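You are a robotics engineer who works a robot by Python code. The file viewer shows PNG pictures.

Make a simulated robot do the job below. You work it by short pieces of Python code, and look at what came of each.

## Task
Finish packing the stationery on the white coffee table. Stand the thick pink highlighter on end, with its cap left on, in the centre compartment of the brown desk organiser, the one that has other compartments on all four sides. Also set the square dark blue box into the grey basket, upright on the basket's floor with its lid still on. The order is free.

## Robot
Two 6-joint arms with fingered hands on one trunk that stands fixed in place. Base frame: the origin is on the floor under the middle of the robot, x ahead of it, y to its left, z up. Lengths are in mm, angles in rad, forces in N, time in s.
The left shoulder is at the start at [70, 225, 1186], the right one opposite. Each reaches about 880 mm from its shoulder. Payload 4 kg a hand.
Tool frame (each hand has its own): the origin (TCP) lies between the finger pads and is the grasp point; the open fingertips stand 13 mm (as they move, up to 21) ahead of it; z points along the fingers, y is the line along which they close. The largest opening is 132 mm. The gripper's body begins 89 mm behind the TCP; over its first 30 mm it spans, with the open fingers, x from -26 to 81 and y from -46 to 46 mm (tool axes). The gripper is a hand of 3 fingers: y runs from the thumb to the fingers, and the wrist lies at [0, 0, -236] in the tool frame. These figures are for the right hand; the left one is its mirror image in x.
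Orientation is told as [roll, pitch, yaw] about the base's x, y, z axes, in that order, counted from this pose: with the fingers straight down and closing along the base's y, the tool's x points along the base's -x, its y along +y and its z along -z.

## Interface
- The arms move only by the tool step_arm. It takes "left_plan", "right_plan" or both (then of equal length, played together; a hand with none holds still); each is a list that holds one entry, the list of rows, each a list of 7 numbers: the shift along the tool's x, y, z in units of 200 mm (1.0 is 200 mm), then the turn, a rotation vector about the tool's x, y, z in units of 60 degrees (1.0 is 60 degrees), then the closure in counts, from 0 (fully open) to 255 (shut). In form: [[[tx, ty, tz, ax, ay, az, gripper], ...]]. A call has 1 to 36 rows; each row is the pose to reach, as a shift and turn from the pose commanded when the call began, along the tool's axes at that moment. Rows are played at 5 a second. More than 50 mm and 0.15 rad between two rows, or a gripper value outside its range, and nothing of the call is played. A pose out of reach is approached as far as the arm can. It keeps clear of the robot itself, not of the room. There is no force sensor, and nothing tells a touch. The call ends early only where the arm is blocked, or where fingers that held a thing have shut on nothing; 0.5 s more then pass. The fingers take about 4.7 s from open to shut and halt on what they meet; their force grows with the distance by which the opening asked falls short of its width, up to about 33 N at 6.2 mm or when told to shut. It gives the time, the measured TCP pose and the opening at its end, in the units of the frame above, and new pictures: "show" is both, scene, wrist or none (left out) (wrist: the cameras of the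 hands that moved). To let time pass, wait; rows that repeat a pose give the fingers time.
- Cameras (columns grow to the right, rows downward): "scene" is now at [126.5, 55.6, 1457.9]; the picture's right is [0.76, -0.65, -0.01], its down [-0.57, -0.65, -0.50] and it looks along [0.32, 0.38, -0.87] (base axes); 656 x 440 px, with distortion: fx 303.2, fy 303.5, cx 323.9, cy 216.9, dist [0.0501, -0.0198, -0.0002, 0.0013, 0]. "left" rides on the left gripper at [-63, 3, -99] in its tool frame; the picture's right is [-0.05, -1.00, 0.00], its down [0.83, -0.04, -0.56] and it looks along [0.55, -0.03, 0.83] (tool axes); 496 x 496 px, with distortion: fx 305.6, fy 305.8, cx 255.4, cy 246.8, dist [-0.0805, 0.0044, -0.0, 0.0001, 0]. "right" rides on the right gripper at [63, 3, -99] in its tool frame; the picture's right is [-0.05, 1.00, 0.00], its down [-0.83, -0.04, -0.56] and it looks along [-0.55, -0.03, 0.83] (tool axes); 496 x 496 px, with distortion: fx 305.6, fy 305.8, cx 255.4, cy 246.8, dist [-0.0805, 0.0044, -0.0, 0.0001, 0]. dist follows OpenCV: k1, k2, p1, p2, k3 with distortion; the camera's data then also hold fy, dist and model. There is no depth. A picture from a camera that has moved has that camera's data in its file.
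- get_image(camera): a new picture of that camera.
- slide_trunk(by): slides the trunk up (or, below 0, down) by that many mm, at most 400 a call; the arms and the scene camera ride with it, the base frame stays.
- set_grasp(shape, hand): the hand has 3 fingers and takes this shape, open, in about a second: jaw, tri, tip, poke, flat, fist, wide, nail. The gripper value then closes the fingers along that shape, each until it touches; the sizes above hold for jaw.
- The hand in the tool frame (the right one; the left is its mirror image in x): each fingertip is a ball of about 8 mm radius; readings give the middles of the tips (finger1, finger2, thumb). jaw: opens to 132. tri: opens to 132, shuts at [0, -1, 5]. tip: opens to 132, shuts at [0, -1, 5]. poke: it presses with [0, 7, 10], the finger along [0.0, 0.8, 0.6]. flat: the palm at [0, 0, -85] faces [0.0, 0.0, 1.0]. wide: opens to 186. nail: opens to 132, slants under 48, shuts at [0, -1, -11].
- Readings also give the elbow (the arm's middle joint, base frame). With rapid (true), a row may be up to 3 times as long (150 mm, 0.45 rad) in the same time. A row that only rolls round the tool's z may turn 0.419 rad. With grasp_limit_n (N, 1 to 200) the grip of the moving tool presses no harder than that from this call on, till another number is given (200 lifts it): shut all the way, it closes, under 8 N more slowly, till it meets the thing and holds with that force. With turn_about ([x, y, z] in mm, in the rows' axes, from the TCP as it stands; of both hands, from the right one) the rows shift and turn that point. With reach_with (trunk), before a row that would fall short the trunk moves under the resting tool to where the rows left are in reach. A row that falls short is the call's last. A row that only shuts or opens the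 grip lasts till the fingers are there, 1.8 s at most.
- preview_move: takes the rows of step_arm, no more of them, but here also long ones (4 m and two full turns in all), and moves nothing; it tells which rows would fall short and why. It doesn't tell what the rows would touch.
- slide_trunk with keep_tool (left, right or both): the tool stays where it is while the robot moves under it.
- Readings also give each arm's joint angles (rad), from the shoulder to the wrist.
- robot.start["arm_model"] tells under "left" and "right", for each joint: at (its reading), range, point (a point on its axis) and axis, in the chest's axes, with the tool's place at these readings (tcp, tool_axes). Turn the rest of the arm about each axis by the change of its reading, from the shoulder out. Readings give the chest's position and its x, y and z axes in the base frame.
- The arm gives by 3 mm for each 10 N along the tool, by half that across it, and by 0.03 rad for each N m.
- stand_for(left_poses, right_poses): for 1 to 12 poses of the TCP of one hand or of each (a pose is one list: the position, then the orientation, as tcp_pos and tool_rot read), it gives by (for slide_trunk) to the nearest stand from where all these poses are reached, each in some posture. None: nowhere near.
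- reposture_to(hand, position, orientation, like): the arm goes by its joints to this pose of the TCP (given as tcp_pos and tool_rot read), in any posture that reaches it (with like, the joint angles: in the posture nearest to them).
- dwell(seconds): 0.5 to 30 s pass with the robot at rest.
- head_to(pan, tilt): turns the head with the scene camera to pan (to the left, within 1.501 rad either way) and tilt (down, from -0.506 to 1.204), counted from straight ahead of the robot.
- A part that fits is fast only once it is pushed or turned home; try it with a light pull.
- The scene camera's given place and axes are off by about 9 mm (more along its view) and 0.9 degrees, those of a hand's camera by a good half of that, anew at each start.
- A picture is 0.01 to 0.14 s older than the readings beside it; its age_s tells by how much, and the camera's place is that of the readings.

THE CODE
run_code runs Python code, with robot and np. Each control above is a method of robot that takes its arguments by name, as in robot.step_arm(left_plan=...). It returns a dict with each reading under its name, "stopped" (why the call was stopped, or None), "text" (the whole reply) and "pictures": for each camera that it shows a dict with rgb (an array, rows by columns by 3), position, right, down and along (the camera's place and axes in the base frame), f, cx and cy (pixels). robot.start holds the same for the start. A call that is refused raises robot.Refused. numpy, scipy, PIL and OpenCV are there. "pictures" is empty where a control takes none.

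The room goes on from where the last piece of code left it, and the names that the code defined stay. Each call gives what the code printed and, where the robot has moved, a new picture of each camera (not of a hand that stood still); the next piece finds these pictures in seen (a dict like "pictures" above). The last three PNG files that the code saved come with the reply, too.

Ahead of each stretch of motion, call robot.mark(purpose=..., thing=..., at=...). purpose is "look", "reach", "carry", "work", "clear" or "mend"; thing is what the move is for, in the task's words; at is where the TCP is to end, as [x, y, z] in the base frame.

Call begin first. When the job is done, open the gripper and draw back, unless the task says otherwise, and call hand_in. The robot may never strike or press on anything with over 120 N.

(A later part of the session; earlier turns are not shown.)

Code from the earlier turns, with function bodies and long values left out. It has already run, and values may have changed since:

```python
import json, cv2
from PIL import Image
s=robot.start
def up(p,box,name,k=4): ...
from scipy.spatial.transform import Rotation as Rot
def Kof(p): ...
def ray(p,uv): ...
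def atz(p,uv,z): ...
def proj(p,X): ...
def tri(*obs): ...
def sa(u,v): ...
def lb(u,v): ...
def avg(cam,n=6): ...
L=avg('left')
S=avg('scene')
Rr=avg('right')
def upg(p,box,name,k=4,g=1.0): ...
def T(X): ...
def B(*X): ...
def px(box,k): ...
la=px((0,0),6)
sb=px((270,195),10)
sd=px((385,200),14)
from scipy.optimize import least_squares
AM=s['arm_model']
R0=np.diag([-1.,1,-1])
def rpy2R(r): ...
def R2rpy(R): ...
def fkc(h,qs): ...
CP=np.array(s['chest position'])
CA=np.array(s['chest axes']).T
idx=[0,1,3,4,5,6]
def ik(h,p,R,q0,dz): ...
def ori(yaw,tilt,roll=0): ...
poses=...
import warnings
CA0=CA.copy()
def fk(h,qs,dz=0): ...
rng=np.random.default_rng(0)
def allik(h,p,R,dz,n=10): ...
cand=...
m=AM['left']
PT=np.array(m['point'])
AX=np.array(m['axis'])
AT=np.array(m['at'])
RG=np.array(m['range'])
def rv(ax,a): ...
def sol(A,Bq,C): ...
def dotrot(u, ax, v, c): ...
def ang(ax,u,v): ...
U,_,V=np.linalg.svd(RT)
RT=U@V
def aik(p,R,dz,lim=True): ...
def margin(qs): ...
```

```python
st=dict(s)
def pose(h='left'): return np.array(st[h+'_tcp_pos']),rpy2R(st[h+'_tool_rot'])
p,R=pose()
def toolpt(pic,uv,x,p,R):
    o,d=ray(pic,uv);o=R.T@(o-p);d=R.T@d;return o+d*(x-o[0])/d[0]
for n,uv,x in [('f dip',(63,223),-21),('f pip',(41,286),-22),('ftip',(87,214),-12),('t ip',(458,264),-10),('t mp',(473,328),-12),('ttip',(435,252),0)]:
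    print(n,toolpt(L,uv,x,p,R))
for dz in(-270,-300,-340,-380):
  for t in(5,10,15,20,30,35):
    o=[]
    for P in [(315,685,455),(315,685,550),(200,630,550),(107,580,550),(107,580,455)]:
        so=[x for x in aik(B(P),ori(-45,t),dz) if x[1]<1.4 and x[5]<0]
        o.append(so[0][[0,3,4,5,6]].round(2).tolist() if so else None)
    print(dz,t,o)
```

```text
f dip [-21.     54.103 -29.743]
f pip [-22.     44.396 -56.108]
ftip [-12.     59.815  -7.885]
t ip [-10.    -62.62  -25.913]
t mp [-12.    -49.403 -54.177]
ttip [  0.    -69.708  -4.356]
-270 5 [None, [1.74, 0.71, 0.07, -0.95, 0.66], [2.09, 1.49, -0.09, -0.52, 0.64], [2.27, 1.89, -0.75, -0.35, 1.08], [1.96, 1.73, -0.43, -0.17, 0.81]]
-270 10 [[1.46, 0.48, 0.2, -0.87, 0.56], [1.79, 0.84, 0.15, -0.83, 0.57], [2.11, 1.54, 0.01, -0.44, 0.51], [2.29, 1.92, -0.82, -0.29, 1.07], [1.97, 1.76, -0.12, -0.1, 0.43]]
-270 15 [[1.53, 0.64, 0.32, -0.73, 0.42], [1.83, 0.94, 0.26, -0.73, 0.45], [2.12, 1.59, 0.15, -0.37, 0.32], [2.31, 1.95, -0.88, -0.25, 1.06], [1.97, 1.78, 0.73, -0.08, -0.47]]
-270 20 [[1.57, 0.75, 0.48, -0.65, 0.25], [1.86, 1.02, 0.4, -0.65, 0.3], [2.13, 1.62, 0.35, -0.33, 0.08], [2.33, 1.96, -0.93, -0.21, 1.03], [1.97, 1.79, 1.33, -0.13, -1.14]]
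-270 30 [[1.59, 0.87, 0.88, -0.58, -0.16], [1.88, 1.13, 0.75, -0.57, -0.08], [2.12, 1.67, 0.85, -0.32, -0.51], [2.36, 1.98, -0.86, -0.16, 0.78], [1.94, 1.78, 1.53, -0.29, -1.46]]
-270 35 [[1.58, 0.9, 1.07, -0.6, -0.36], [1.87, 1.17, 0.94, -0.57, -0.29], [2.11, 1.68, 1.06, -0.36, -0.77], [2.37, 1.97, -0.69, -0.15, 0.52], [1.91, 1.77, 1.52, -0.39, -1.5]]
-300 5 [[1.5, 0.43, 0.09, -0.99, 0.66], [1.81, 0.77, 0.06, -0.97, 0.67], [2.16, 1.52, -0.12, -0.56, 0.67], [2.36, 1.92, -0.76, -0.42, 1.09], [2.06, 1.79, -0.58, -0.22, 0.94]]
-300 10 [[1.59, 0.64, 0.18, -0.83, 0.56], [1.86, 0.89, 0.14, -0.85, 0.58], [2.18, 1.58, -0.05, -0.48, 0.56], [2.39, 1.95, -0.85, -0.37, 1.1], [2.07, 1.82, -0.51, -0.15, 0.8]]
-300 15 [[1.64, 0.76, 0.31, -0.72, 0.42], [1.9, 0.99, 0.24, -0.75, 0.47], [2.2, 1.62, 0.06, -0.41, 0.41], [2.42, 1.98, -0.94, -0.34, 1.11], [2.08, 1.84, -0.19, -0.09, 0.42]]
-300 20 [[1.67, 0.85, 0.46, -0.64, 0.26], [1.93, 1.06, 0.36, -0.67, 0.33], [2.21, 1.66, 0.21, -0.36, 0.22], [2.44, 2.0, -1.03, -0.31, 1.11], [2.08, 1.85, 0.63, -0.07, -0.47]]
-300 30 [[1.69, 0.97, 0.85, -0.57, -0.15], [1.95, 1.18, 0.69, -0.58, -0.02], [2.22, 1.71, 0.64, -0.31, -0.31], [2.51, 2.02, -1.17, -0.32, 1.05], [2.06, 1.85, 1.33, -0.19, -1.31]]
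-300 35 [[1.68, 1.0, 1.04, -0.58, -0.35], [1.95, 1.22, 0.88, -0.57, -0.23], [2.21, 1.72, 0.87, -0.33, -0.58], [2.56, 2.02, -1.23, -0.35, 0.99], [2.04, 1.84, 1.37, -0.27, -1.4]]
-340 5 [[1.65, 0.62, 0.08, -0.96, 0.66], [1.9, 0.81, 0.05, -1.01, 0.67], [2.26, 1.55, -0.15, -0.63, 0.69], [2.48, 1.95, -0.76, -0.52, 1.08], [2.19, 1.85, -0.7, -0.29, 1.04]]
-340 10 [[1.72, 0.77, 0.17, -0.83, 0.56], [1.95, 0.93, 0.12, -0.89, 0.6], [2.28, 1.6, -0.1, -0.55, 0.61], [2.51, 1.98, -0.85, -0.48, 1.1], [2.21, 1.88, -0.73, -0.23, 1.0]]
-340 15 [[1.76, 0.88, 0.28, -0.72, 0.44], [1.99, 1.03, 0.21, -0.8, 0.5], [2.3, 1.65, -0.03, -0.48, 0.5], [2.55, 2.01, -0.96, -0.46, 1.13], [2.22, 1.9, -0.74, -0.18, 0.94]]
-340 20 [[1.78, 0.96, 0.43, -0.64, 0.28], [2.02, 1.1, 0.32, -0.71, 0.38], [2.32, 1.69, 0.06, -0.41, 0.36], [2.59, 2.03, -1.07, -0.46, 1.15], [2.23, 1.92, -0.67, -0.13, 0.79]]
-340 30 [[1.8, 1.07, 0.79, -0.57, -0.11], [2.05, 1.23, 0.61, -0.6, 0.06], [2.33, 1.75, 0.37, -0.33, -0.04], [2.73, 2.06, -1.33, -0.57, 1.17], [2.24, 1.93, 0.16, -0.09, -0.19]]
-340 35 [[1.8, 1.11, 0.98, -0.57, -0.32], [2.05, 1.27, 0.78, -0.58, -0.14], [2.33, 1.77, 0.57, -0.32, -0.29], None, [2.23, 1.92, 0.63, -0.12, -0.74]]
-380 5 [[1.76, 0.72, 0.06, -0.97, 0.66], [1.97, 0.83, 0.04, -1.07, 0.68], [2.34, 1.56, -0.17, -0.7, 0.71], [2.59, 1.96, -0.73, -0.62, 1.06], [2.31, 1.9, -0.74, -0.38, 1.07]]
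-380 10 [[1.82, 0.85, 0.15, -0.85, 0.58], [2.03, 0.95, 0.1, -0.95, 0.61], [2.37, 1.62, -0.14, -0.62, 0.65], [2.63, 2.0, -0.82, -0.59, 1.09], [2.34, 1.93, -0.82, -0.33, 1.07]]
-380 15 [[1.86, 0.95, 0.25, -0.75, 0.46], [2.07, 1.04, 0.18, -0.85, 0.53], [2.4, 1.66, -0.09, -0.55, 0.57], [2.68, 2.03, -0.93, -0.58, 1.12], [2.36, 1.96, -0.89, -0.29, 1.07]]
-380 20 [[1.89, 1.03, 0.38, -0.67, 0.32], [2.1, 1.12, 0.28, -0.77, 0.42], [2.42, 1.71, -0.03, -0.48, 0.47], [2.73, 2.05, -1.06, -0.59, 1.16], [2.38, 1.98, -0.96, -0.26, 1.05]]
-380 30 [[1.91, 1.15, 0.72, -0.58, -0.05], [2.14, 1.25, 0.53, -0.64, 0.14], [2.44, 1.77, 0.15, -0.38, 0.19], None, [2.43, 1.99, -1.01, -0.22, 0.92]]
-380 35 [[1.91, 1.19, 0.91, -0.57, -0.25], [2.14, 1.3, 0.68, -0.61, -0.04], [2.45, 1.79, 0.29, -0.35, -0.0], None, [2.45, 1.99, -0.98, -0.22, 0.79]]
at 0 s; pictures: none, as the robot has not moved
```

```python
from scipy.interpolate import CubicSpline, PchipInterpolator
from scipy.spatial.transform import Slerp
cmd={h:pose(h) for h in('left','right')}
grip={'left':0,'right':0}
def dense(wps,n=400,smooth=0.12):
    P=np.array([w[0] for w in wps]);Rs=Rot.from_matrix([w[1] for w in wps])
    d=np.r_[0,np.cumsum([max(np.linalg.norm(P[i+1]-P[i]),300*(Rs[i+1]*Rs[i].inv()).magnitude(),1e-3) for i in range(len(P)-1)])];d/=d[-1]
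    u=np.linspace(0,1,n);X=np.stack([np.interp(u,d,P[:,k]) for k in range(3)],1)
    V=(Slerp(d,Rs)(u)*Rs[0].inv()).as_rotvec();Y=np.c_[X,V];w=int(n*smooth)
    if len(P)>2 and w>1:
        E=np.r_[2*Y[0]-Y[w:0:-1],Y,2*Y[-1]-Y[-2:-w-2:-1]];k=np.hanning(2*w+1);k/=k.sum()
        Y=np.stack([np.convolve(E[:,j],k,'valid') for j in range(6)],1)
    return Y[:,:3],Rot.from_rotvec(Y[:,3:])*Rs[0]
def timed(X,Rs,v=42,w=0.125,n=None):
    c=np.r_[0,np.cumsum(np.maximum(np.linalg.norm(np.diff(X,axis=0),axis=1)/v,(Rs[1:]*Rs[:-1].inv()).magnitude()/w)+1e-9)]
    if n is None: n=int(np.ceil(c[-1]+1.8))
    sp=np.minimum(1,np.minimum(np.arange(1,n+1),np.arange(n,0,-1))/2.7);t=np.cumsum(sp)/sp.sum()*c[-1]
    t=np.minimum(t,c[-1])
    return list(zip(np.stack([np.interp(t,c,X[:,k]) for k in range(3)],1),Slerp(c,Rs)(t).as_matrix()))
def path(h,wps,v=42,w=0.125,n=None,smooth=0.12): return timed(*dense([cmd[h]]+wps,smooth=smooth),v=v,w=w,n=n)
def rows(h,ps,g=None):
    p0,Rz=cmd[h];g=grip[h] if g is None else g;gs=g if hasattr(g,'__len__') else [g]*len(ps)
    return [[*map(float,Rz.T@(p-p0)/200),*map(float,Rot.from_matrix(Rz.T@R).as_rotvec()/(np.pi/3)),float(gg)] for (p,R),gg in zip(ps,gs)]
DZ=0
def rep(r):
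    st.update({k:v for k,v in r.items() if k not in('pictures',)})
    print('t',r['time'],'stopped',r['stopped'],'chest',r['chest position'],r['chest axes'][2])
    for h in('left','right'):
        p,R=pose(h);print(h,'tab',T(p).round(1),'err',T(p-cmd[h][0]).round(1),T(Rot.from_matrix(R@cmd[h][1].T).as_rotvec()).round(3),'w',r[h+'_gripper_width'],'q',r[h+'_joint angles'])
def play(left=None,right=None,g=None,**kw):
    a={}
    if left: a['left_plan']=[rows('left',left,g)]
    if right: a['right_plan']=[rows('right',right)]
    r=robot.step_arm(**a,**kw)
    if left: cmd['left']=left[-1];grip['left']=a['left_plan'][0][-1][6]
    if right: cmd['right']=right[-1]
    rep(r);return r
def jtrack(ps,dz,q0=None,show=True):
    qq=np.array(st['left_joint angles'] if q0 is None else q0)
    for p,R in ps:
        so=aik(p,R,dz,False)
        if not so: print('unreachable',T(p));continue
        qq=min(so,key=lambda x:np.abs(x-qq).sum())
        if show: print(T(p).round(),qq[idx].round(2),round(margin(qq),2),'elbow',T(fk('left',qq,dz)[2][3]).round())
    return qq
Rl=ori(-15,20);look=(B(-72,590,785)-Rl@np.array([-63,3,-99]),Rl)
park=(B(440,300,840),ori(80,20))
pr=path('right',[park],w=0.14);pl=path('left',[look],n=len(pr))
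print(len(pr));qq=jtrack(pl,0)
qr=st['right_joint angles']
for p,R in pr:
    qr,e=ik('right',p,R,qr,0);print(qr.round(2),round(e,1))
print(robot.preview_move(left_plan=[rows('left',pl)],right_plan=[rows('right',pr)])['text'])
```

```text
13
[-20. 454. 737.] [ 2.12  0.98  2.3   0.82  0.58 -0.08] 0.22 elbow [-163.  534. 1249.]
[-25. 462. 733.] [ 2.13  1.07  2.28  0.81  0.61 -0.18] 0.23 elbow [-188.  529. 1238.]
[-32. 473. 727.] [ 2.15  1.19  2.25  0.81  0.64 -0.32] 0.26 elbow [-222.  519. 1222.]
[-38. 484. 720.] [ 2.19  1.33  2.22  0.81  0.68 -0.48] 0.29 elbow [-258.  503. 1202.]
[-45. 496. 714.] [-0.38  0.86 -1.82  0.8  -1.21  1.67] -1.85 elbow [-343.  319. 1000.]
[-52. 507. 708.] [-0.4   0.9  -1.78  0.84 -1.12  1.62] -1.81 elbow [-350.  324. 1012.]
[-58. 518. 702.] [-0.43  0.93 -1.74  0.89 -1.03  1.57] -1.77 elbow [-355.  328. 1023.]
[-65. 529. 696.] [-0.45  0.96 -1.7   0.94 -0.95  1.5 ] -1.73 elbow [-358.  332. 1032.]
[-72. 540. 690.] [-0.47  0.98 -1.65  0.99 -0.88  1.43] -1.69 elbow [-361.  334. 1038.]
[-78. 551. 683.] [-0.48  0.99 -1.6   1.06 -0.81  1.34] -1.64 elbow [-362.  336. 1042.]
[-85. 562. 677.] [-0.48  0.99 -1.55  1.13 -0.76  1.24] -1.58 elbow [-363.  337. 1044.]
[-90. 571. 673.] [-0.48  0.99 -1.51  1.18 -0.72  1.15] -1.54 elbow [-363.  337. 1044.]
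[-92. 575. 670.] [-0.48  0.99 -1.48  1.21 -0.71  1.11] -1.52 elbow [-363.  337. 1043.]
[ 1.44 -0.4   0.    0.73 -0.06 -0.71 -1.17] 12.6
[ 1.54 -0.4   0.    0.9   0.03 -0.61 -1.32] 14.0
[ 1.65 -0.4   0.    1.08  0.16 -0.5  -1.56] 14.2
[ 1.75 -0.4   0.    1.23  0.32 -0.42 -1.84] 12.6
[ 1.83 -0.4   0.    1.35  0.51 -0.37 -2.15] 9.4
[ 1.91 -0.4   0.    1.46  0.73 -0.34 -2.49] 4.8
[ 1.98 -0.4   0.    1.56  0.93 -0.34 -2.82] 0.0
[ 2.02 -0.37  0.    1.61  0.97 -0.38 -3.  ] 6.8
[ 2.06 -0.34  0.    1.6   0.83 -0.44 -3.  ] 24.4
[ 2.09 -0.32  0.    1.58  0.71 -0.51 -3.  ] 43.6
[ 2.12 -0.31  0.    1.56  0.6  -0.58 -3.  ] 64.8
[ 2.14 -0.3   0.    1.54  0.53 -0.63 -3.  ] 81.9
[ 2.15 -0.3   0.    1.53  0.5  -0.65 -3.  ] 90.9
right hand would fall short: row 9, 10, 11, 12, 13 (row 9: joint 6 at its end (1 is at the shoulder); short by 19.0 mm and 0.122 rad; another posture of the arm reaches the last pose; with reach_with the robot looks for a place from which the rows are in reach)
left fingertips at the last pose, as now bent (base frame): [[372.0, 541.0, 671.0], [350.0, 547.0, 663.0], [322.0, 400.0, 668.0]]
right fingertips at the last pose, as now bent (base frame): [[445.0, -97.0, 830.0], [449.0, -75.0, 838.0], [593.0, -112.0, 837.0]]
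at 0 s; pictures: scene
```

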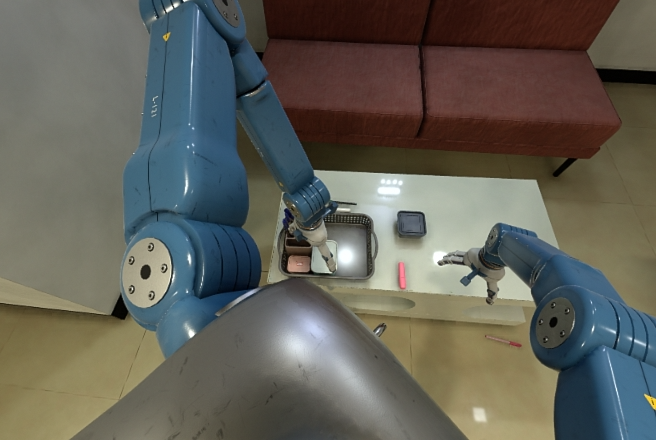

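```python
def jtrack(ps,dz,q0=None,show=True):
    qq=np.array(st['left_joint angles'] if q0 is None else q0);Q=[]
    for p,R in ps:
        so=[x for x in aik(p,R,dz,False) if x[3]>0.1]
        if not so:
            if show: print('unreachable',T(p))
            Q.append(np.full(7,np.nan));continue
        qq=min(so,key=lambda x:np.abs(x-qq).sum());Q.append(qq)
        if show: print(T(p).round(),qq[idx].round(2),round(margin(qq),2),'elbow',T(fk('left',qq,dz)[2][3]).round())
    return np.array(Q)
for yaw,t,ca,cz in [(0,0,-55,760),(0,10,-45,760),(0,10,-55,750),(10,10,-55,750),(0,5,-50,750),(10,5,-55,750),(15,10,-60,750),(0,10,-35,750)]:
    Rl=ori(yaw,t);look=(B(ca,590,cz)-Rl@np.array([-63,3,-99]),Rl)
    Q=jtrack(path('left',[look],n=7),0,show=False);print(yaw,t,ca,T(look[0]).round(),Q[:,1].round(2))
for park in [(B(480,270,830),ori(0,0)),(B(480,270,830),ori(45,20)),(B(480,300,840),ori(55,20))]:
    pr=path('right',[park]);qr=st['right_joint angles'];o=[]
    for p,R in pr:
        qr,e=ik('right',p,R,qr,0);o.append(round(e,1))
    print(qr,o)
```

```text
0 0 -55 [-97. 543. 661.] [0.98 1.04 1.1  1.12 1.11 1.1  1.09]
0 10 -45 [-75. 556. 652.] [0.98 1.04 1.09 1.1  1.09 1.07 1.05]
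0 10 -55 [-85. 556. 642.] [0.98 1.05 1.1  1.11 1.09 1.06 1.04]
10 10 -55 [-78. 552. 642.] [0.97 1.02 1.05 1.05 1.03 1.   0.99]
0 5 -50 [-86. 550. 646.] [0.97 1.03 1.06 1.07 1.05 1.03 1.02]
10 5 -55 [-84. 544. 646.] [0.97 1.01 1.04 1.05 1.03 1.01 0.99]
15 10 -60 [-80. 550. 642.] [0.97 1.02 1.05 1.05 1.03 1.   0.98]
0 10 -35 [-65. 556. 642.] [0.96 1.   1.02 1.01 0.99 0.96 0.95]
[ 2.204 -0.259  0.     1.736  0.341 -0.456 -1.666] [np.float64(11.2), np.float64(9.5), np.float64(5.2), np.float64(0.0), np.float64(0.0), np.float64(0.0), np.float64(0.0), np.float64(0.0)]
[ 2.228 -0.116  0.     1.821  0.816 -0.323 -3.002] [np.float64(12.4), np.float64(12.5), np.float64(9.3), np.float64(2.8), np.float64(0.0), np.float64(8.3), np.float64(26.5), np.float64(38.6), np.float64(44.0)]
[ 2.206 -0.163  0.     1.704  0.716 -0.434 -3.002] [np.float64(12.2), np.float64(12.4), np.float64(10.0), np.float64(5.0), np.float64(0.0), np.float64(0.0), np.float64(7.7), np.float64(24.4), np.float64(36.9), np.float64(43.2)]
at 0 s; pictures: none, as the robot has not moved
```

```python
Rl=ori(0,10);look=(B(-55,590,755)-Rl@np.array([-63,3,-99]),Rl)
park=(B(480,270,790),cmd['right'][1])
pr=path('right',[park]);pl=path('left',[look],n=len(pr))
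print(robot.preview_move(left_plan=[rows('left',pl)],right_plan=[rows('right',pr)])['text'])
robot.mark(purpose='look',thing='centre compartment of the brown desk organiser',at=[float(x) for x in look[0]])
L0,S0,Rr0=L,S,Rr
r=play(pl,pr)
L1=avg('left');S1=avg('scene');Rr1=avg('right')
HP={'L0':(np.array(s['left_tcp_pos']),rpy2R(s['left_tool_rot'])),'L1':pose()}
print(fk('left',r['left_joint angles'])[0],r['left_tcp_pos'])
upg(L1,(130,20,370,220),'a.png',5,0.55)
```

```text
every row is in reach
left fingertips at the last pose, as now bent (base frame): [[345.0, 528.0, 645.0], [322.0, 528.0, 641.0], [333.0, 379.0, 644.0]]
right fingertips at the last pose, as now bent (base frame): [[516.0, -75.0, 784.0], [539.0, -76.0, 784.0], [526.0, -225.0, 785.0]]
t 2.8 stopped None chest [23.6, -0.5, 1186.3] [0.019, 0.0002, 0.9998]
left tab [-85.8 557.3 648.7] err [-1.2  1.1  2.1] [ 0.003 -0.005 -0.003] w 132.1 q [1.833, 1.089, 0.0, 1.866, 0.209, 0.269, 0.279]
right tab [478.6 267.7 789.8] err [-1.4 -2.3 -0.2] [ 0.01  -0.007 -0.004] w 132.0 q [2.098, -0.251, 0.0, 1.707, 0.321, -0.363, -1.641]
[333.351 453.479 647.56 ] [333.4, 454.7, 648.7]
at 3 s; pictures: scene, right, left, a.png
```

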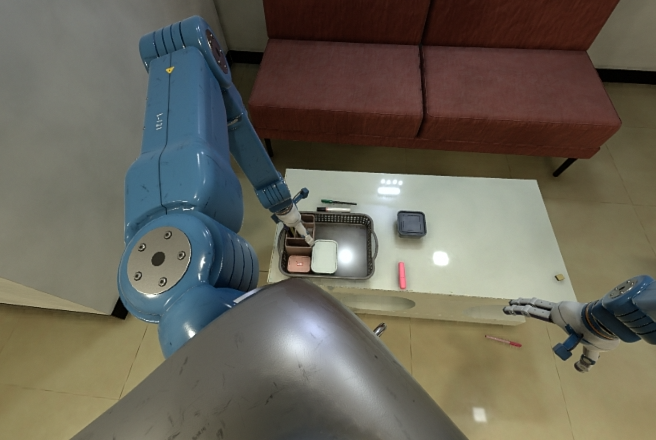

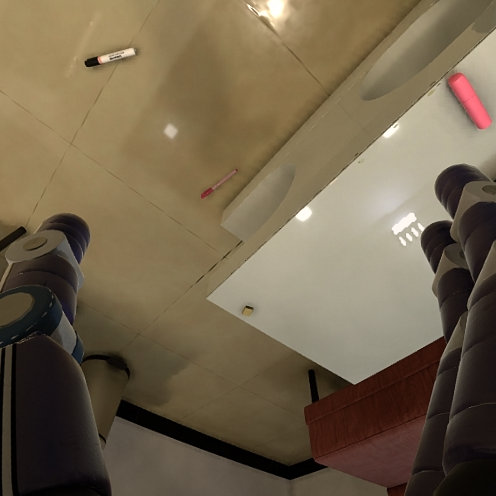

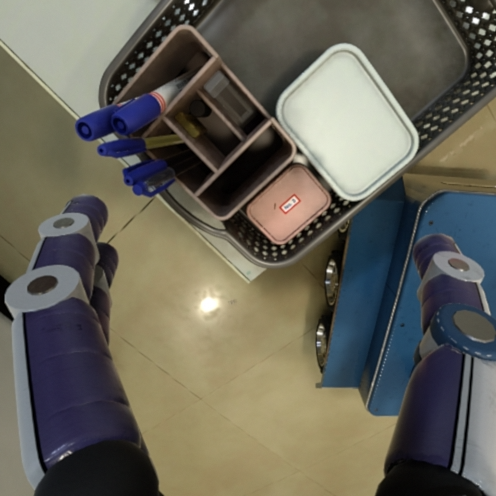

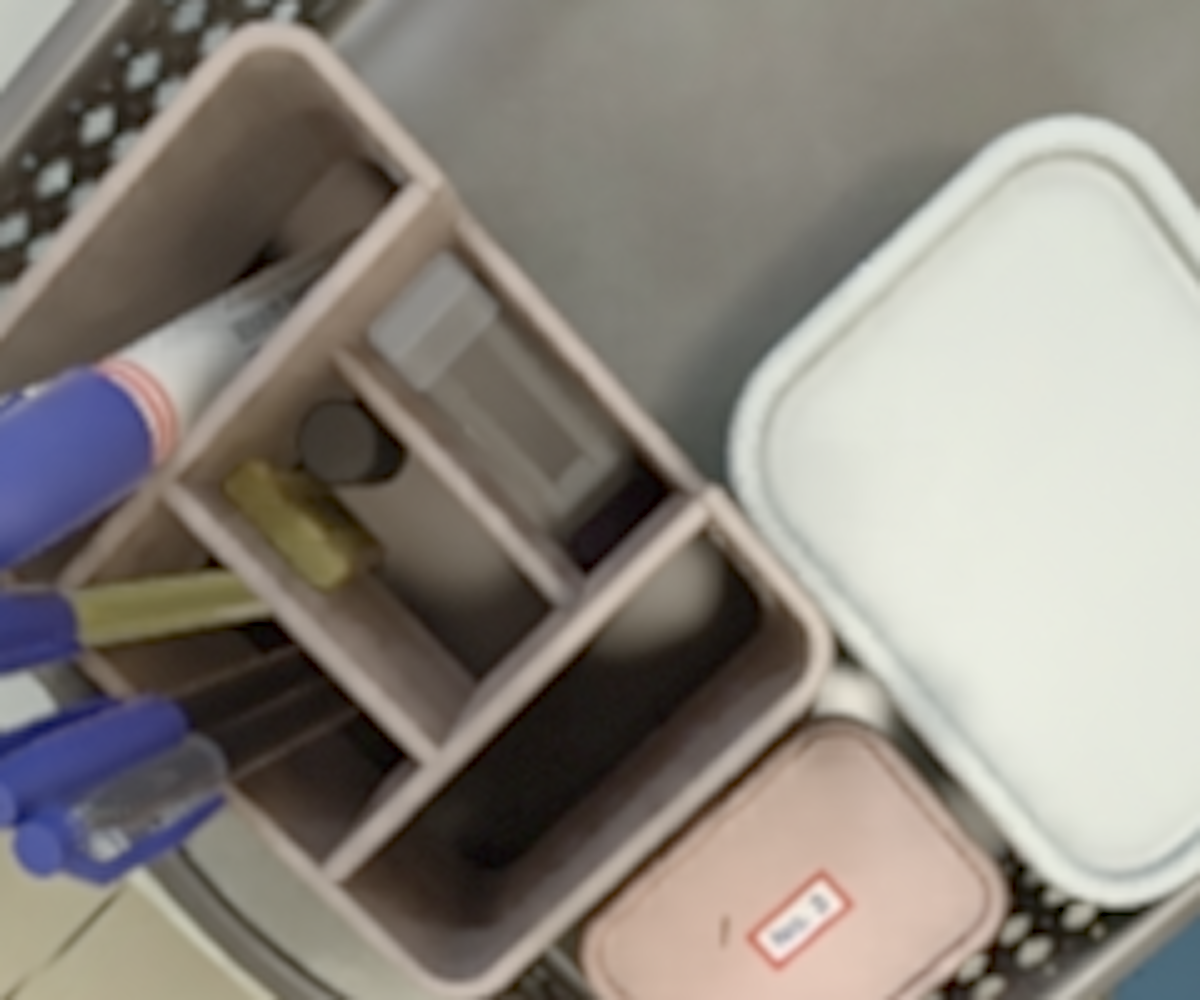

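```python
l1=px((130,20),5)
pairs={'d1L':((575,655),(335,872)),'d1R':((880,240),(710,497)),'d1 l':((650,532),(437,763)),'d1 r~':((778,348),(568,598)),'d2 l':((367,263),(172,487)),'d2 r':((542,113),(340,355)),'label':((1125,716),(800,920)),'grey':((578,215),(337,441)),'yel far':((462,245),(245,478)),'yel near':((560,345),(332,572)),'pen1':((195,600),(38,847))}
for n,(a,b) in pairs.items():
    X,e=tri((L0,la(*a)),(L1,l1(*b)));print(n,T(X).round(1),e)
for n,a,b in [('marker1',la(105,305),(118.5,124)),('pen2',la(145,565),(128,180)),('pen3',la(5,425),(100,150)),('corner',lb(522,582),(250,282))]:
    X,e=tri((L0,a),(L1,b));print(n,T(X).round(1),e)
for n,a,b in [('nr corner',(98,336),(206.5,297)),('far corner',(302,432),(354,384)),('hl far',(431,110),(486,124)),('hl near',(375,37),(454,78))]:
    X,e=tri((Rr0,a),(Rr1,b));print(n,T(X).round(1),e)
def ortho(p,z,a0,a1,b0,b1,k,name=None,g=0.7,step=20):
    aa,bb=np.meshgrid(np.arange(a0,a1,1/k),np.arange(b1,b0,-1/k))
    uv=proj(p,B(np.stack([aa.ravel(),bb.ravel(),np.full(aa.size,z)],1))).reshape(*aa.shape,2).astype(np.float32)
    im=cv2.remap(p.get('rgbf',p['rgb']).astype(np.float32),uv[...,0],uv[...,1],cv2.INTER_CUBIC)
    im=(255*(np.clip(im,0,255)/255)**g).astype(np.uint8).copy()
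    for a in range(int(np.ceil(a0/step))*step,a1,step):
        cv2.putText(im,str(a),(int((a-a0)*k)-12,12),0,0.42,(255,255,0),1)
        for b in range(int(np.ceil(b0/step))*step,b1,step):
            cv2.drawMarker(im,(int((a-a0)*k),int((b1-b)*k)),(0,255,0),cv2.MARKER_CROSS,5,1)
    for b in range(int(np.ceil(b0/step))*step,b1,step): cv2.putText(im,str(b),(2,int((b1-b)*k)+4),0,0.42,(255,255,0),1)
    if name: Image.fromarray(im).save(name)
    return im
ortho(L1,520,-150,-20,520,680,6,'a.png',0.6,10)
ortho(L1,485,-160,200,430,730,3,'b.png')
upg(Rr1,(430,60,496,140),'c.png',12)
```

```text
d1L [-137.1  575.3  492.4] [0.3, 0.3]
d1R [-46.7 577.8 489.1] [0.4, 0.4]
d1 l [-109.6  577.   494.3] [0.1, 0.1]
d1 r~ [-75.  581.8 479.2] [1.0, 1.0]
d2 l [-111.1  638.4  489.5] [0.2, 0.2]
d2 r [-77.8 637.4 467.2] [0.2, 0.2]
label [-86.2 499.3 443.4] [0.1, 0.1]
grey [-90.5 629.6 450.8] [0.5, 0.5]
yel far [-103.7  634.2  471.7] [0.4, 0.4]
yel near [-104.3  612.6  471.3] [0.0, 0.0]
pen1 [-147.3  609.3  549.6] [0.3, 0.3]
marker1 [-131.   651.   527.6] [0.3, 0.3]
pen2 [-147.2  617.4  550.7] [0.3, 0.3]
pen3 [-145.4  643.4  550.5] [0.0, 0.0]
corner [-197.6  439.7  400.6] [0.9, 0.9]
nr corner [847.3 450.5 407.6] [2.0, 2.0]
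far corner [844.1 962.7 410. ] [1.7, 1.7]
hl far [272.3 541.7 429.4] [2.0, 2.0]
hl near [271.6 452.5 421.6] [1.1, 1.1]
at 3 s; pictures: a.png, b.png, c.png
```

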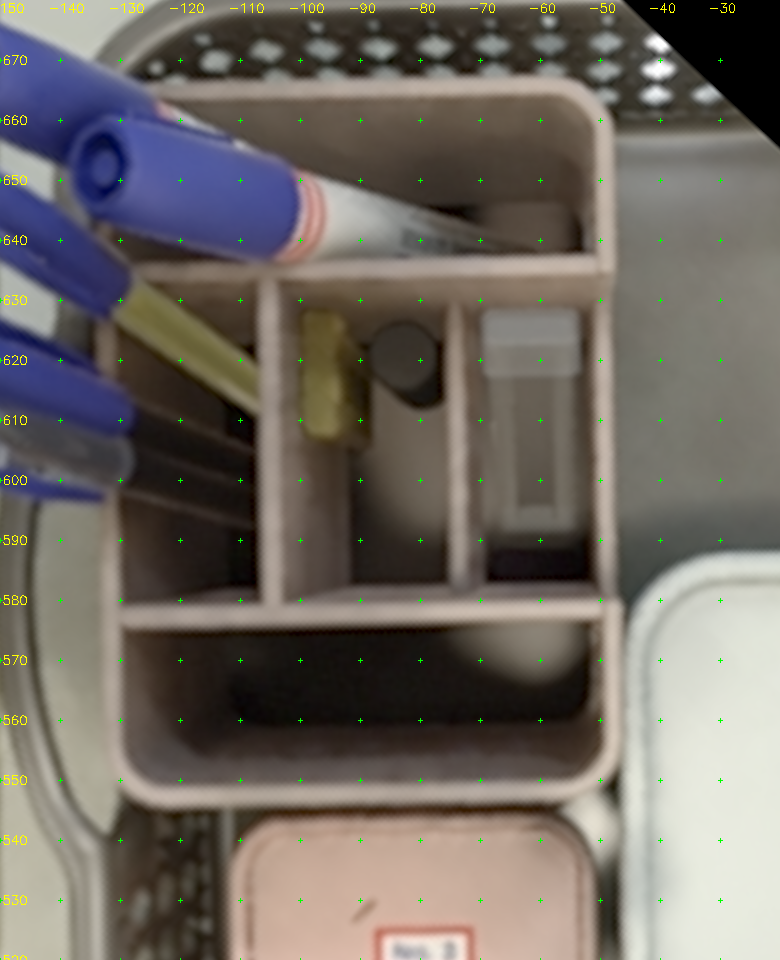

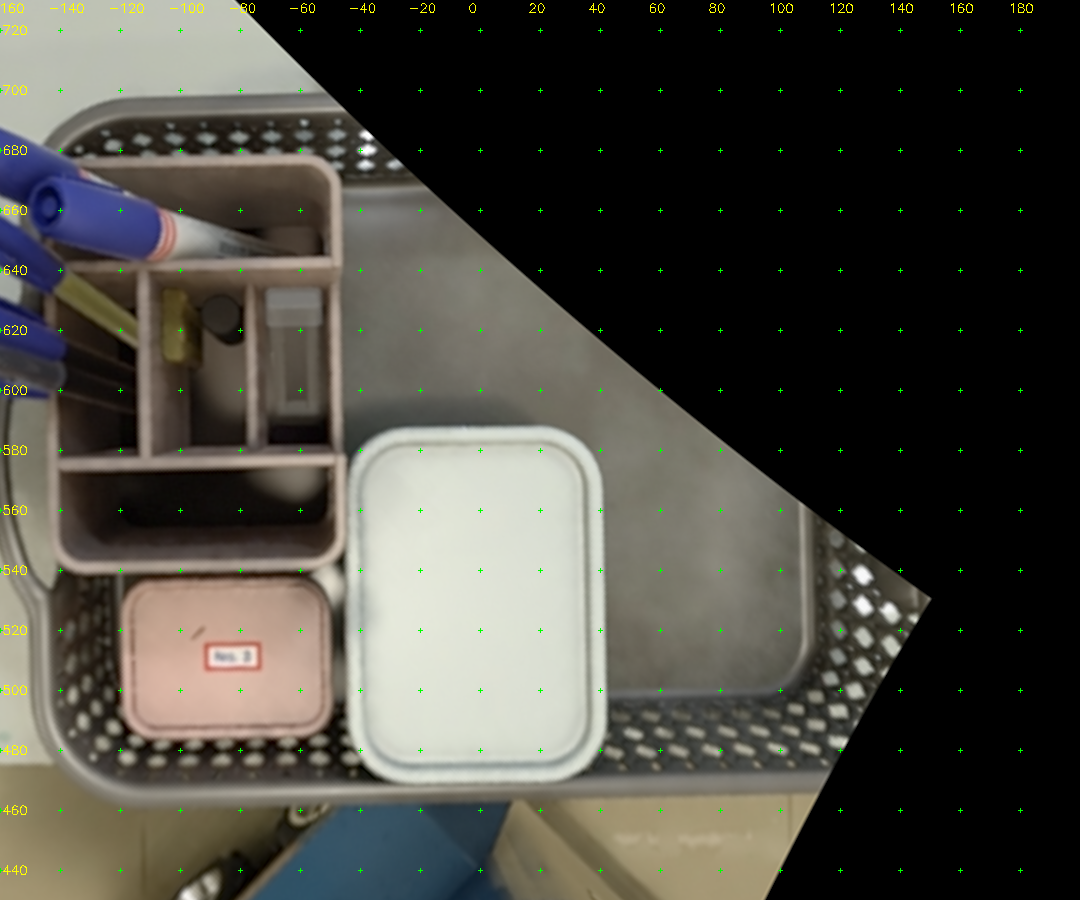

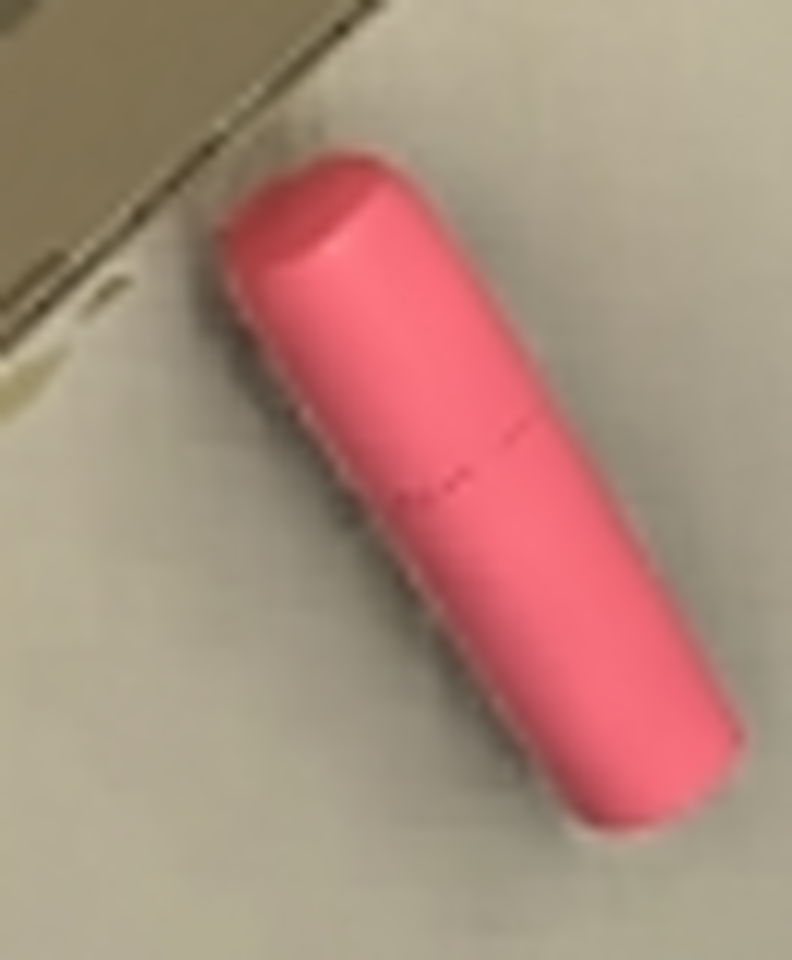

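```python
known=[((-197.6,439.7,400.6),sa(68,492)),((-86.2,499.3,443.4),sb(297,690)),((-137.1,575.3,492.4),sb(162,435)),((844.1,962.7,408),sa(1146,80)),((272.3,545,420),sa(604,409)),((271.6,450,415),sa(611,515))]
def adj(p,x):
    o=dict(p);Rm=Rot.from_rotvec(x[3:6]).as_matrix()
    o['position']=p['position']+x[:3]
    for k in('right','down','along'):o[k]=Rm@p[k]
    return o
f=lambda x:np.r_[(proj(adj(S0,x),B([k[0] for k in known]))-np.array([k[1] for k in known])).ravel(),(x[:3]-[27,0,-2])/12,(x[3:]-[0,0.019,0])/0.016]
rr=least_squares(f,np.zeros(6),x_scale=[10]*3+[.01]*3);print(rr.x,rr.fun.round(1));XS=rr.x
Sc=adj(S1,XS)
for z in (450,465):
    print('box',[T(atz(Sc,sd(*a),z)).round() for a in [(175,300),(570,330),(370,160),(380,490)]])
print('bottom',T(atz(Sc,sd(350,528),403)))
print('floor',[T(atz(Sc,sb(*a),406)).round() for a in [(965,400),(970,750),(700,295)]])
print('rim',[T(atz(Sc,sb(*a),470)).round() for a in [(1020,300),(1025,720),(700,185),(700,825)]])
print(T(atz(L1,(449,17),405)),T(atz(L1,(435,108),405)))
ortho(Sc,465,-160,400,420,800,2,'a.png')
for dz in(-320,-350,-380):
  for t in(5,10,15):
    o=[]
    for P in [(315,690,445),(315,690,540),(107,580,540),(107,580,445)]:
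        so=[x for x in aik(B(P),ori(-45,t),dz) if x[1]<1.4 and x[5]<0]
        o.append(so[0][[0,1,3,4,5,6]].round(2).tolist() if so else None)
    print(dz,t,o)
  for y in(60,70,80): print('   org',y,[[o[idx].round(2).tolist() for o in aik(B(-93,594,z),ori(y,85),dz) if o[5]>0 and o[1]<1.4] for z in(520,600)])
```

```text
[-0.226  2.56  -0.109 -0.005  0.006  0.011] [ 0.5 -0.3 -0.2  0.9  0.4 -0.   0.9 -1.1 -0.5  0.3 -1.5  0.3 -2.3  0.2  0.2 -0.3 -0.8  0.7]
box [array([261., 697., 450.]), array([364., 695., 450.]), array([315., 744., 450.]), array([312., 644., 450.])]
box [array([258., 688., 465.]), array([359., 687., 465.]), array([311., 735., 465.]), array([308., 636., 465.])]
bottom [315.225 655.466 403.   ]
floor [array([150., 653., 406.]), array([154., 513., 406.]), array([ 47., 691., 406.])]
rim [array([164., 663., 470.]), array([166., 501., 470.]), array([ 44., 703., 470.]), array([ 58., 456., 470.])]
[160.141 530.439 405.   ] [100.206 464.261 405.   ]
-320 5 [[1.5, 0.09, 0.4, 0.09, -1.02, 0.65], [1.81, 0.1, 0.74, 0.05, -1.0, 0.66], [2.39, 0.55, 1.93, -0.76, -0.44, 1.09], [2.09, 0.46, 1.8, -0.62, -0.23, 0.97]]
-320 10 [[1.6, 0.12, 0.62, 0.18, -0.85, 0.56], [1.87, 0.13, 0.87, 0.13, -0.88, 0.58], [2.42, 0.65, 1.96, -0.85, -0.4, 1.1], [2.11, 0.54, 1.83, -0.58, -0.16, 0.87]]
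-320 15 [[1.65, 0.15, 0.75, 0.3, -0.74, 0.43], [1.91, 0.16, 0.96, 0.23, -0.78, 0.48], [2.45, 0.76, 1.99, -0.95, -0.37, 1.12], [2.11, 0.62, 1.85, -0.4, -0.11, 0.62]]
   org 60 [[[1.53, 0.33, 2.14, 0.77, 1.93, 2.0]], []]
   org 70 [[[1.58, 0.21, 2.08, 1.03, 1.76, 2.01]], [[1.84, 0.32, 2.32, 0.97, 1.85, 1.94]]]
   org 80 [[[1.63, 0.14, 2.0, 1.25, 1.61, 1.94]], [[1.88, 0.2, 2.24, 1.22, 1.67, 1.9]]]
-350 5 [[1.62, 0.09, 0.56, 0.08, -0.99, 0.65], [1.88, 0.1, 0.77, 0.05, -1.03, 0.67], [2.48, 0.56, 1.95, -0.76, -0.52, 1.08], [2.19, 0.49, 1.85, -0.69, -0.29, 1.03]]
-350 10 [[1.69, 0.12, 0.72, 0.17, -0.85, 0.56], [1.93, 0.13, 0.89, 0.12, -0.91, 0.59], [2.51, 0.67, 1.98, -0.85, -0.48, 1.1], [2.2, 0.58, 1.88, -0.73, -0.23, 1.0]]
-350 15 [[1.74, 0.15, 0.84, 0.28, -0.74, 0.44], [1.98, 0.16, 0.99, 0.21, -0.81, 0.5], [2.55, 0.79, 2.01, -0.96, -0.46, 1.13], [2.22, 0.67, 1.9, -0.74, -0.18, 0.93]]
   org 60 [[[1.63, 0.39, 2.23, 0.73, 1.98, 1.96]], []]
   org 70 [[[1.68, 0.24, 2.18, 1.01, 1.79, 2.0]], [[1.95, 0.38, 2.4, 0.93, 1.89, 1.88]]]
   org 80 [[[1.72, 0.16, 2.09, 1.24, 1.63, 1.94]], [[1.99, 0.23, 2.31, 1.21, 1.69, 1.87]]]
-380 5 [[1.71, 0.09, 0.65, 0.07, -0.99, 0.66], [1.94, 0.1, 0.79, 0.04, -1.07, 0.68], [2.56, 0.57, 1.96, -0.74, -0.59, 1.07], [2.28, 0.52, 1.89, -0.73, -0.36, 1.06]]
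-380 10 [[1.78, 0.12, 0.79, 0.15, -0.86, 0.57], [1.99, 0.13, 0.91, 0.11, -0.96, 0.61], [2.6, 0.68, 1.99, -0.83, -0.56, 1.09], [2.3, 0.61, 1.92, -0.8, -0.31, 1.06]]
-380 15 [[1.82, 0.15, 0.9, 0.26, -0.76, 0.46], [2.04, 0.16, 1.01, 0.19, -0.85, 0.52], [2.65, 0.81, 2.02, -0.94, -0.55, 1.12], [2.32, 0.71, 1.94, -0.87, -0.26, 1.05]]
   org 60 [[], []]
   org 70 [[[1.77, 0.28, 2.26, 0.99, 1.82, 1.97]], [[2.07, 0.45, 2.48, 0.89, 1.94, 1.79]]]
   org 80 [[[1.82, 0.18, 2.18, 1.23, 1.65, 1.92]], [[2.1, 0.26, 2.38, 1.19, 1.72, 1.81]]]
at 3 s; pictures: a.png
```

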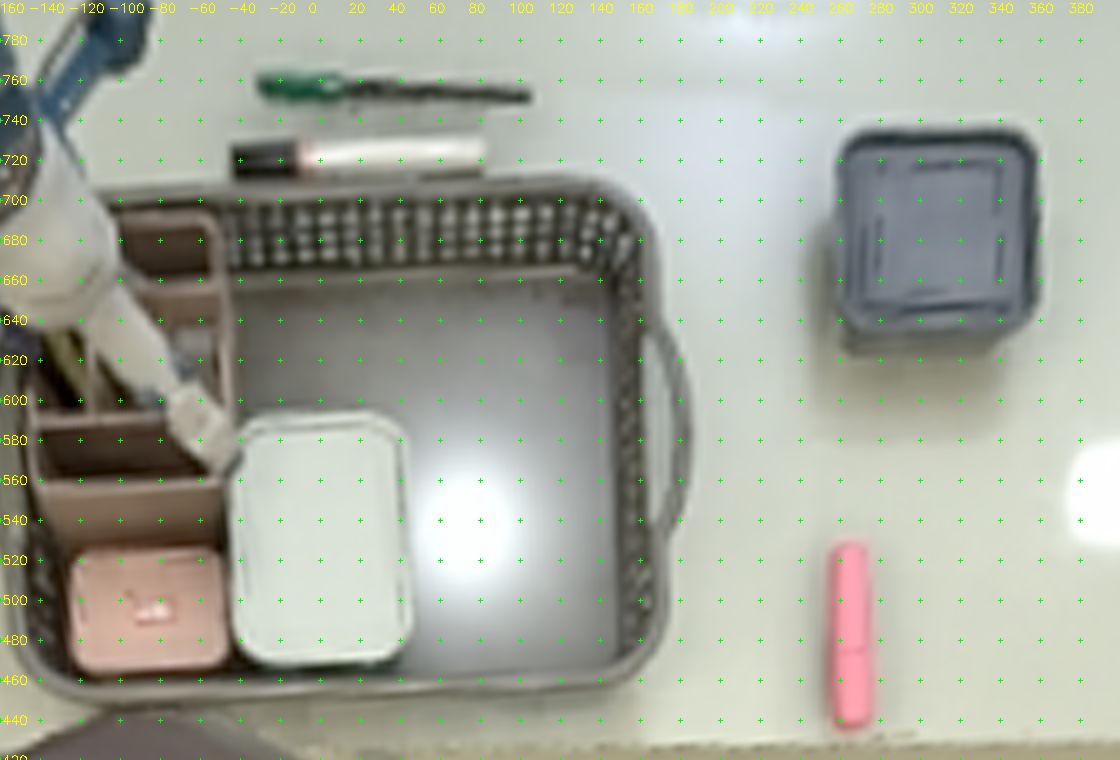

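```python
for P,t in [((110,610,600),25),((150,630,600),25),((170,640,600),30),((170,640,600),20),((150,630,600),12),((190,650,620),25)]:
    print(P,t)
    for dz in(0,-80,-160,-240,-330):
        so=[x for x in aik(B(P),ori(-45,t),dz) if x[1]<1.4 and x[5]<0]
        print('   ',dz,[x[idx].round(2).tolist() for x in so])
```

```text
(110, 610, 600) 25
    0 [[1.48, 0.48, 1.31, 1.53, -0.47, -1.18]]
    -80 [[1.77, 0.6, 1.57, 1.39, -0.33, -1.18]]
    -160 [[2.07, 0.75, 1.76, 0.7, -0.17, -0.61]]
    -240 [[2.38, 0.91, 1.89, -0.66, -0.27, 0.68]]
    -330 [[2.72, 1.05, 1.96, -0.96, -0.58, 0.98]]
(150, 630, 600) 25
    0 [[1.45, 0.4, 1.17, 1.38, -0.47, -0.93]]
    -80 [[1.73, 0.49, 1.44, 1.26, -0.37, -0.92]]
    -160 [[2.0, 0.59, 1.64, 0.84, -0.27, -0.59]]
    -240 [[2.27, 0.69, 1.76, 0.07, -0.28, 0.13]]
    -330 [[2.54, 0.76, 1.83, -0.4, -0.45, 0.6]]
(170, 640, 600) 30
    0 [[1.39, 0.39, 1.07, 1.43, -0.56, -0.93]]
    -80 [[1.68, 0.48, 1.37, 1.34, -0.47, -0.97]]
    -160 [[1.96, 0.57, 1.57, 1.06, -0.36, -0.78]]
    -240 [[2.22, 0.67, 1.71, 0.48, -0.31, -0.26]]
    -330 [[2.49, 0.73, 1.78, -0.12, -0.41, 0.34]]
(170, 640, 600) 20
    0 [[1.44, 0.34, 1.07, 1.1, -0.41, -0.57]]
    -80 [[1.72, 0.4, 1.36, 0.96, -0.34, -0.53]]
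    -160 [[1.97, 0.48, 1.55, 0.57, -0.3, -0.21]]
    -240 [[2.21, 0.54, 1.67, 0.08, -0.35, 0.24]]
    -330 [[2.46, 0.58, 1.73, -0.22, -0.5, 0.54]]
(150, 630, 600) 12
    0 [[1.48, 0.31, 1.14, 0.76, -0.32, -0.25]]
    -80 [[1.75, 0.38, 1.4, 0.52, -0.27, -0.09]]
    -160 [[2.0, 0.44, 1.58, 0.08, -0.29, 0.29]]
    -240 [[2.24, 0.5, 1.7, -0.26, -0.4, 0.6]]
    -330 [[2.48, 0.53, 1.75, -0.39, -0.58, 0.73]]
(190, 650, 620) 25
    0 [[1.47, 0.35, 1.07, 1.19, -0.47, -0.67]]
    -80 [[1.74, 0.42, 1.35, 1.06, -0.4, -0.63]]
    -160 [[2.0, 0.49, 1.53, 0.72, -0.35, -0.36]]
    -240 [[2.23, 0.54, 1.64, 0.27, -0.37, 0.06]]
    -330 [[2.47, 0.57, 1.69, -0.05, -0.51, 0.4]]
at 3 s; pictures: none, as the robot has not moved
```

```python
def ortn(R):
    U,_,V=np.linalg.svd(R);return U@V
def jpath(qs_list,end,dz,v=42,w=0.125,n=None,smooth=0.15):
    Qw=np.array(qs_list);d=np.r_[0,np.cumsum(np.linalg.norm(np.diff(Qw,axis=0),axis=1))];d/=d[-1]
    u=np.linspace(0,1,300)
    Q=CubicSpline(d,Qw,bc_type='natural')(u)
    F=[fk('left',x,dz) for x in Q];X=np.array([f[0] for f in F]);Rs=Rot.from_matrix([ortn(f[1]) for f in F])
    p0,Ra=cmd['left'];p1,Rb=end
    X=X+np.outer(1-u,p0-X[0])+np.outer(u,p1-X[-1])
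    ea=(Rot.from_matrix(Ra)*Rs[0].inv()).as_rotvec();eb=(Rot.from_matrix(Rb)*Rs[-1].inv()).as_rotvec()
    Rs=Rot.from_rotvec(np.outer(1-u,ea)+np.outer(u,eb))*Rs
    return timed(X,Rs,v,w,n)
def pick(p,R,dz,sign=-1): return [x for x in aik(p,R,dz) if x[1]<1.4 and x[5]*sign>0][0]
def showp(ps):
    for p,R in ps: print(T(p).round(),'z',T(R[:,2]).round(2),'rpy',np.degrees(R2rpy(R)).round())
w2=(B(170,640,600),ori(-45,20));q2=pick(*w2,0)
pl=jpath([st['left_joint angles'],q2],w2,0);showp(pl)
print(robot.preview_move(left_plan=[rows('left',pl)])['text'])
```

```text
[-87. 566. 643.] z [ 0.1   0.11 -0.99] rpy [ 1. -9. -2.]
[-87. 586. 636.] z [ 0.07  0.1  -0.99] rpy [ 2. -7. -7.]
[-69. 615. 627.] z [ 0.06  0.08 -1.  ] rpy [  2.  -5. -14.]
[-35. 636. 619.] z [ 0.08  0.07 -0.99] rpy [  2.  -6. -20.]
[  3. 649. 613.] z [ 0.12  0.07 -0.99] rpy [  1.  -8. -26.]
[ 44. 654. 608.] z [ 0.17  0.06 -0.98] rpy [  1. -10. -31.]
[ 85. 654. 604.] z [ 0.22  0.04 -0.97] rpy [  0. -13. -36.]
[125. 649. 602.] z [ 0.28  0.02 -0.96] rpy [  0. -16. -40.]
[155. 644. 600.] z [ 0.32  0.01 -0.95] rpy [ -0. -19. -43.]
[170. 640. 600.] z [ 0.34 -0.   -0.94] rpy [  0. -20. -45.]
left hand would fall short: row 3 (row 3: the arm can't take that pose from this posture; short by 9.0 mm and 0.035 rad; another posture of the arm reaches the last pose; with reach_with the robot looks for a place from which the rows are in reach)
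left fingertips at the last pose, as now bent (base frame): [[633.0, 376.0, 602.0], [617.0, 392.0, 594.0], [520.0, 279.0, 599.0]]
at 3 s; pictures: scene
```

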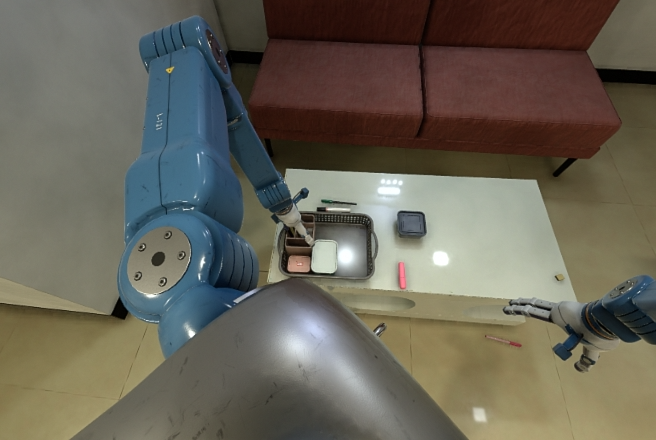

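```python
def wpath(qs_list,wps,dz,v=42,w=0.125,n=None,smooth=0.15,us=None,ret=False):
    # TCP along wps, wrist joints interpolated
    X,_=dense([cmd['left']]+[(p,cmd['left'][1]) for p,_ in wps],n=120,smooth=smooth);u=np.linspace(0,1,120)
    Qw=np.array(qs_list);d=np.linspace(0,1,len(Qw)) if us is None else us
    Q=PchipInterpolator(d,Qw)(u);x=Qw[0][[0,1,3]];Rl=[]
    for i in range(120):
        def f(x):
            Q[i,[0,1,3]]=x;return fk('left',Q[i],dz)[0]-X[i]
        r=least_squares(f,x);x=r.x;f(x);Rl.append(ortn(fk('left',Q[i],dz)[1]))
        if r.cost>1: print('bad',i,r.cost)
    Rs=Rot.from_matrix(Rl)
    ea=(Rot.from_matrix(cmd['left'][1])*Rs[0].inv()).as_rotvec();eb=(Rot.from_matrix(wps[-1][1])*Rs[-1].inv()).as_rotvec()
    Rs=Rot.from_rotvec(np.outer(1-u,ea)+np.outer(u,eb))*Rs
    o=timed(X,Rs,v,w,n)
    return (o,Q) if ret else o
def pv(ps,g=None): return robot.preview_move(left_plan=[rows('left',ps,g)])['text'].split('\n')[0]
for n in(9,10,11,12,14):
    pl=wpath([st['left_joint angles'],q2],[w2],0,n=n);print(n,pv(pl))
showp(pl)
pl=path('left',[w2]);print(pv(pl));jtrack(pl,0);
```

```text
9 left hand would fall short: row 5 (row 5: the arm can't take that pose from this posture; short by 42.0 mm and 0.122 rad; another posture of the arm reaches the last pose; with reach_with the robot looks for a place from which the rows are in reach)
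10 left hand would fall short: row 5 (row 5: the arm can't take that pose from this posture; short by 10.0 mm and 0.035 rad; another posture of the arm reaches the last pose; with reach_with the robot looks for a place from which the rows are in reach)
11 left hand would fall short: row 5 (row 5: the arm can't take that pose from this posture; short by 4.0 mm and 0.017 rad; another posture of the arm reaches the last pose; with reach_with the robot looks for a place from which the rows are in reach)
12 left hand would fall short: row 6 (row 6: the arm can't take that pose from this posture; short by 11.0 mm and 0.035 rad; another posture of the arm reaches the last pose; with reach_with the robot looks for a place from which the rows are in reach)
14 left hand would fall short: row 7, 8 (row 7: the arm can't take that pose from this posture; short by 22.0 mm and 0.07 rad; another posture of the arm reaches the last pose; with reach_with the robot looks for a place from which the rows are in reach)
[-81. 557. 646.] z [ 0.12  0.12 -0.99] rpy [ 0. -9. -2.]
[-74. 560. 645.] z [ 0.1   0.1  -0.99] rpy [ 1. -8. -5.]
[-63. 563. 643.] z [ 0.08  0.09 -0.99] rpy [  1.  -7. -10.]
[-49. 568. 640.] z [ 0.07  0.08 -0.99] rpy [  2.  -6. -14.]
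[-32. 573. 637.] z [ 0.06  0.06 -1.  ] rpy [  2.  -5. -19.]
[-12. 580. 633.] z [ 0.05  0.05 -1.  ] rpy [  2.  -4. -23.]
[ 13. 588. 629.] z [ 0.06  0.04 -1.  ] rpy [  1.  -4. -28.]
[ 39. 597. 624.] z [ 0.08  0.03 -1.  ] rpy [  0.  -5. -31.]
[ 65. 605. 619.] z [ 0.11  0.02 -0.99] rpy [ -0.  -7. -34.]
[ 91. 614. 614.] z [ 0.16  0.01 -0.99] rpy [ -1.  -9. -37.]
[117. 622. 610.] z [ 0.21  0.   -0.98] rpy [ -1. -12. -39.]
[142. 631. 605.] z [ 0.27 -0.   -0.96] rpy [ -1. -16. -42.]
[161. 637. 602.] z [ 0.32 -0.   -0.95] rpy [ -0. -19. -44.]
[170. 640. 600.] z [ 0.34 -0.   -0.94] rpy [  0. -20. -45.]
every row is in reach
[-72. 560. 644.] [1.8  1.01 1.84 0.06 0.25 0.47] 0.67 elbow [-162.  541. 1190.]
[-45. 569. 639.] [ 1.75  0.89  1.8  -0.21  0.23  0.78] 0.72 elbow [-125.  547. 1187.]
[-10. 581. 633.] [ 1.71  0.75  1.72 -0.57  0.21  1.16] 0.79 elbow [ -82.  548. 1181.]
[ 25. 592. 627.] [ 1.66  0.64  1.64 -0.93  0.22  1.51] 0.88 elbow [ -47.  545. 1173.]
[ 60. 604. 620.] [ 1.62  0.55  1.53 -1.26  0.23  1.84] 0.95 elbow [ -18.  538. 1162.]
[ 96. 615. 614.] [ 1.57  0.47  1.41 -1.56  0.27  2.13] 0.87 elbow [   6.  531. 1149.]
[131. 627. 607.] [ 1.52  0.4   1.27 -1.82  0.32  2.36] 0.64 elbow [  25.  521. 1133.]
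[157. 636. 602.] [ 1.47  0.36  1.15 -1.98  0.38  2.5 ] 0.5 elbow [  36.  513. 1118.]
[170. 640. 600.] [ 1.44  0.34  1.07 -2.05  0.41  2.57] 0.43 elbow [  41.  509. 1109.]
at 3 s; pictures: scene
```

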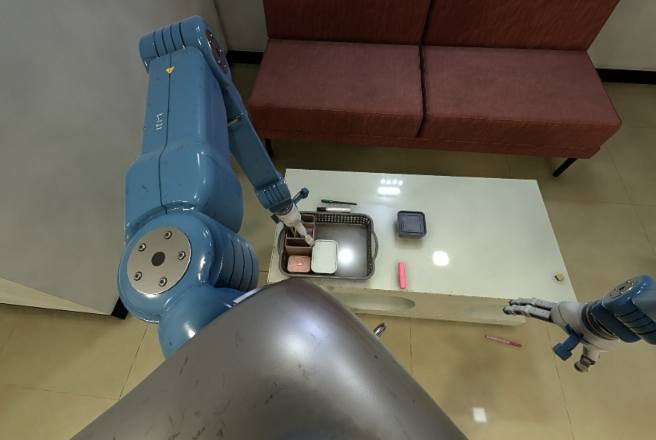

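```python
fl=lambda v:[float(x) for x in v]
robot.mark(purpose='reach',thing='square dark blue box',at=fl(B(311,690,450)))
r=robot.reposture_to(hand='left',position=fl(w2[0]),orientation=fl(R2rpy(w2[1])),like=fl(q2))
cmd['left']=w2;rep(r)
L2=avg('left');S2=avg('scene');HP['L2']=pose()
print(r['text'])
```

```text
t 5.3 stopped None chest [23.8, -0.6, 1186.3] [0.0192, 0.0001, 0.9998]
left tab [168.8 640.7 600.4] err [-1.2  0.7  0.4] [-0.01   0.007  0.003] w 132.1 q [1.436, 0.337, 0.0, 1.061, 1.058, -0.417, -0.529]
right tab [478.6 267.1 789.5] err [-1.4 -2.9 -0.5] [ 0.01  -0.007 -0.004] w 132.0 q [2.098, -0.251, 0.0, 1.709, 0.323, -0.361, -1.642]
time: 5.3
left_tcp_pos: [572.4, 333.7, 600.4]
left_tool_rot: [-0.011, -0.342, -0.779]
left_gripper_width: 132.1
left_shape: jaw
left_fingertips: [[-12.4, 73.8, 5.0], [11.6, 73.7, 4.6], [0.2, -75.3, 4.1]]
left_joint angles: [1.436, 0.337, 0.0, 1.061, 1.058, -0.417, -0.529]
left_elbow: [368.3, 333.0, 1114.2]
right_tcp_pos: [527.3, -149.5, 789.5]
right_tool_rot: [-0.006, -0.014, -0.01]
right_gripper_width: 132.0
right_shape: jaw
right_fingertips: [[12.4, 73.2, 5.4], [-12.8, 74.2, 4.8], [0.7, -75.0, 3.4]]
right_joint angles: [2.098, -0.251, 0.0, 1.709, 0.323, -0.361, -1.642]
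right_elbow: [355.5, -142.7, 1316.5]
trunk travel left (down, up): [-719.0, 121.0]
chest position: [23.8, -0.6, 1186.3]
chest axes: [[0.9998, 0.0003, -0.0192], [-0.0003, 1.0, -0.0001], [0.0192, 0.0001, 0.9998]]
head pan, tilt: [0.857, 1.038]
at 5 s; pictures: scene, left
```

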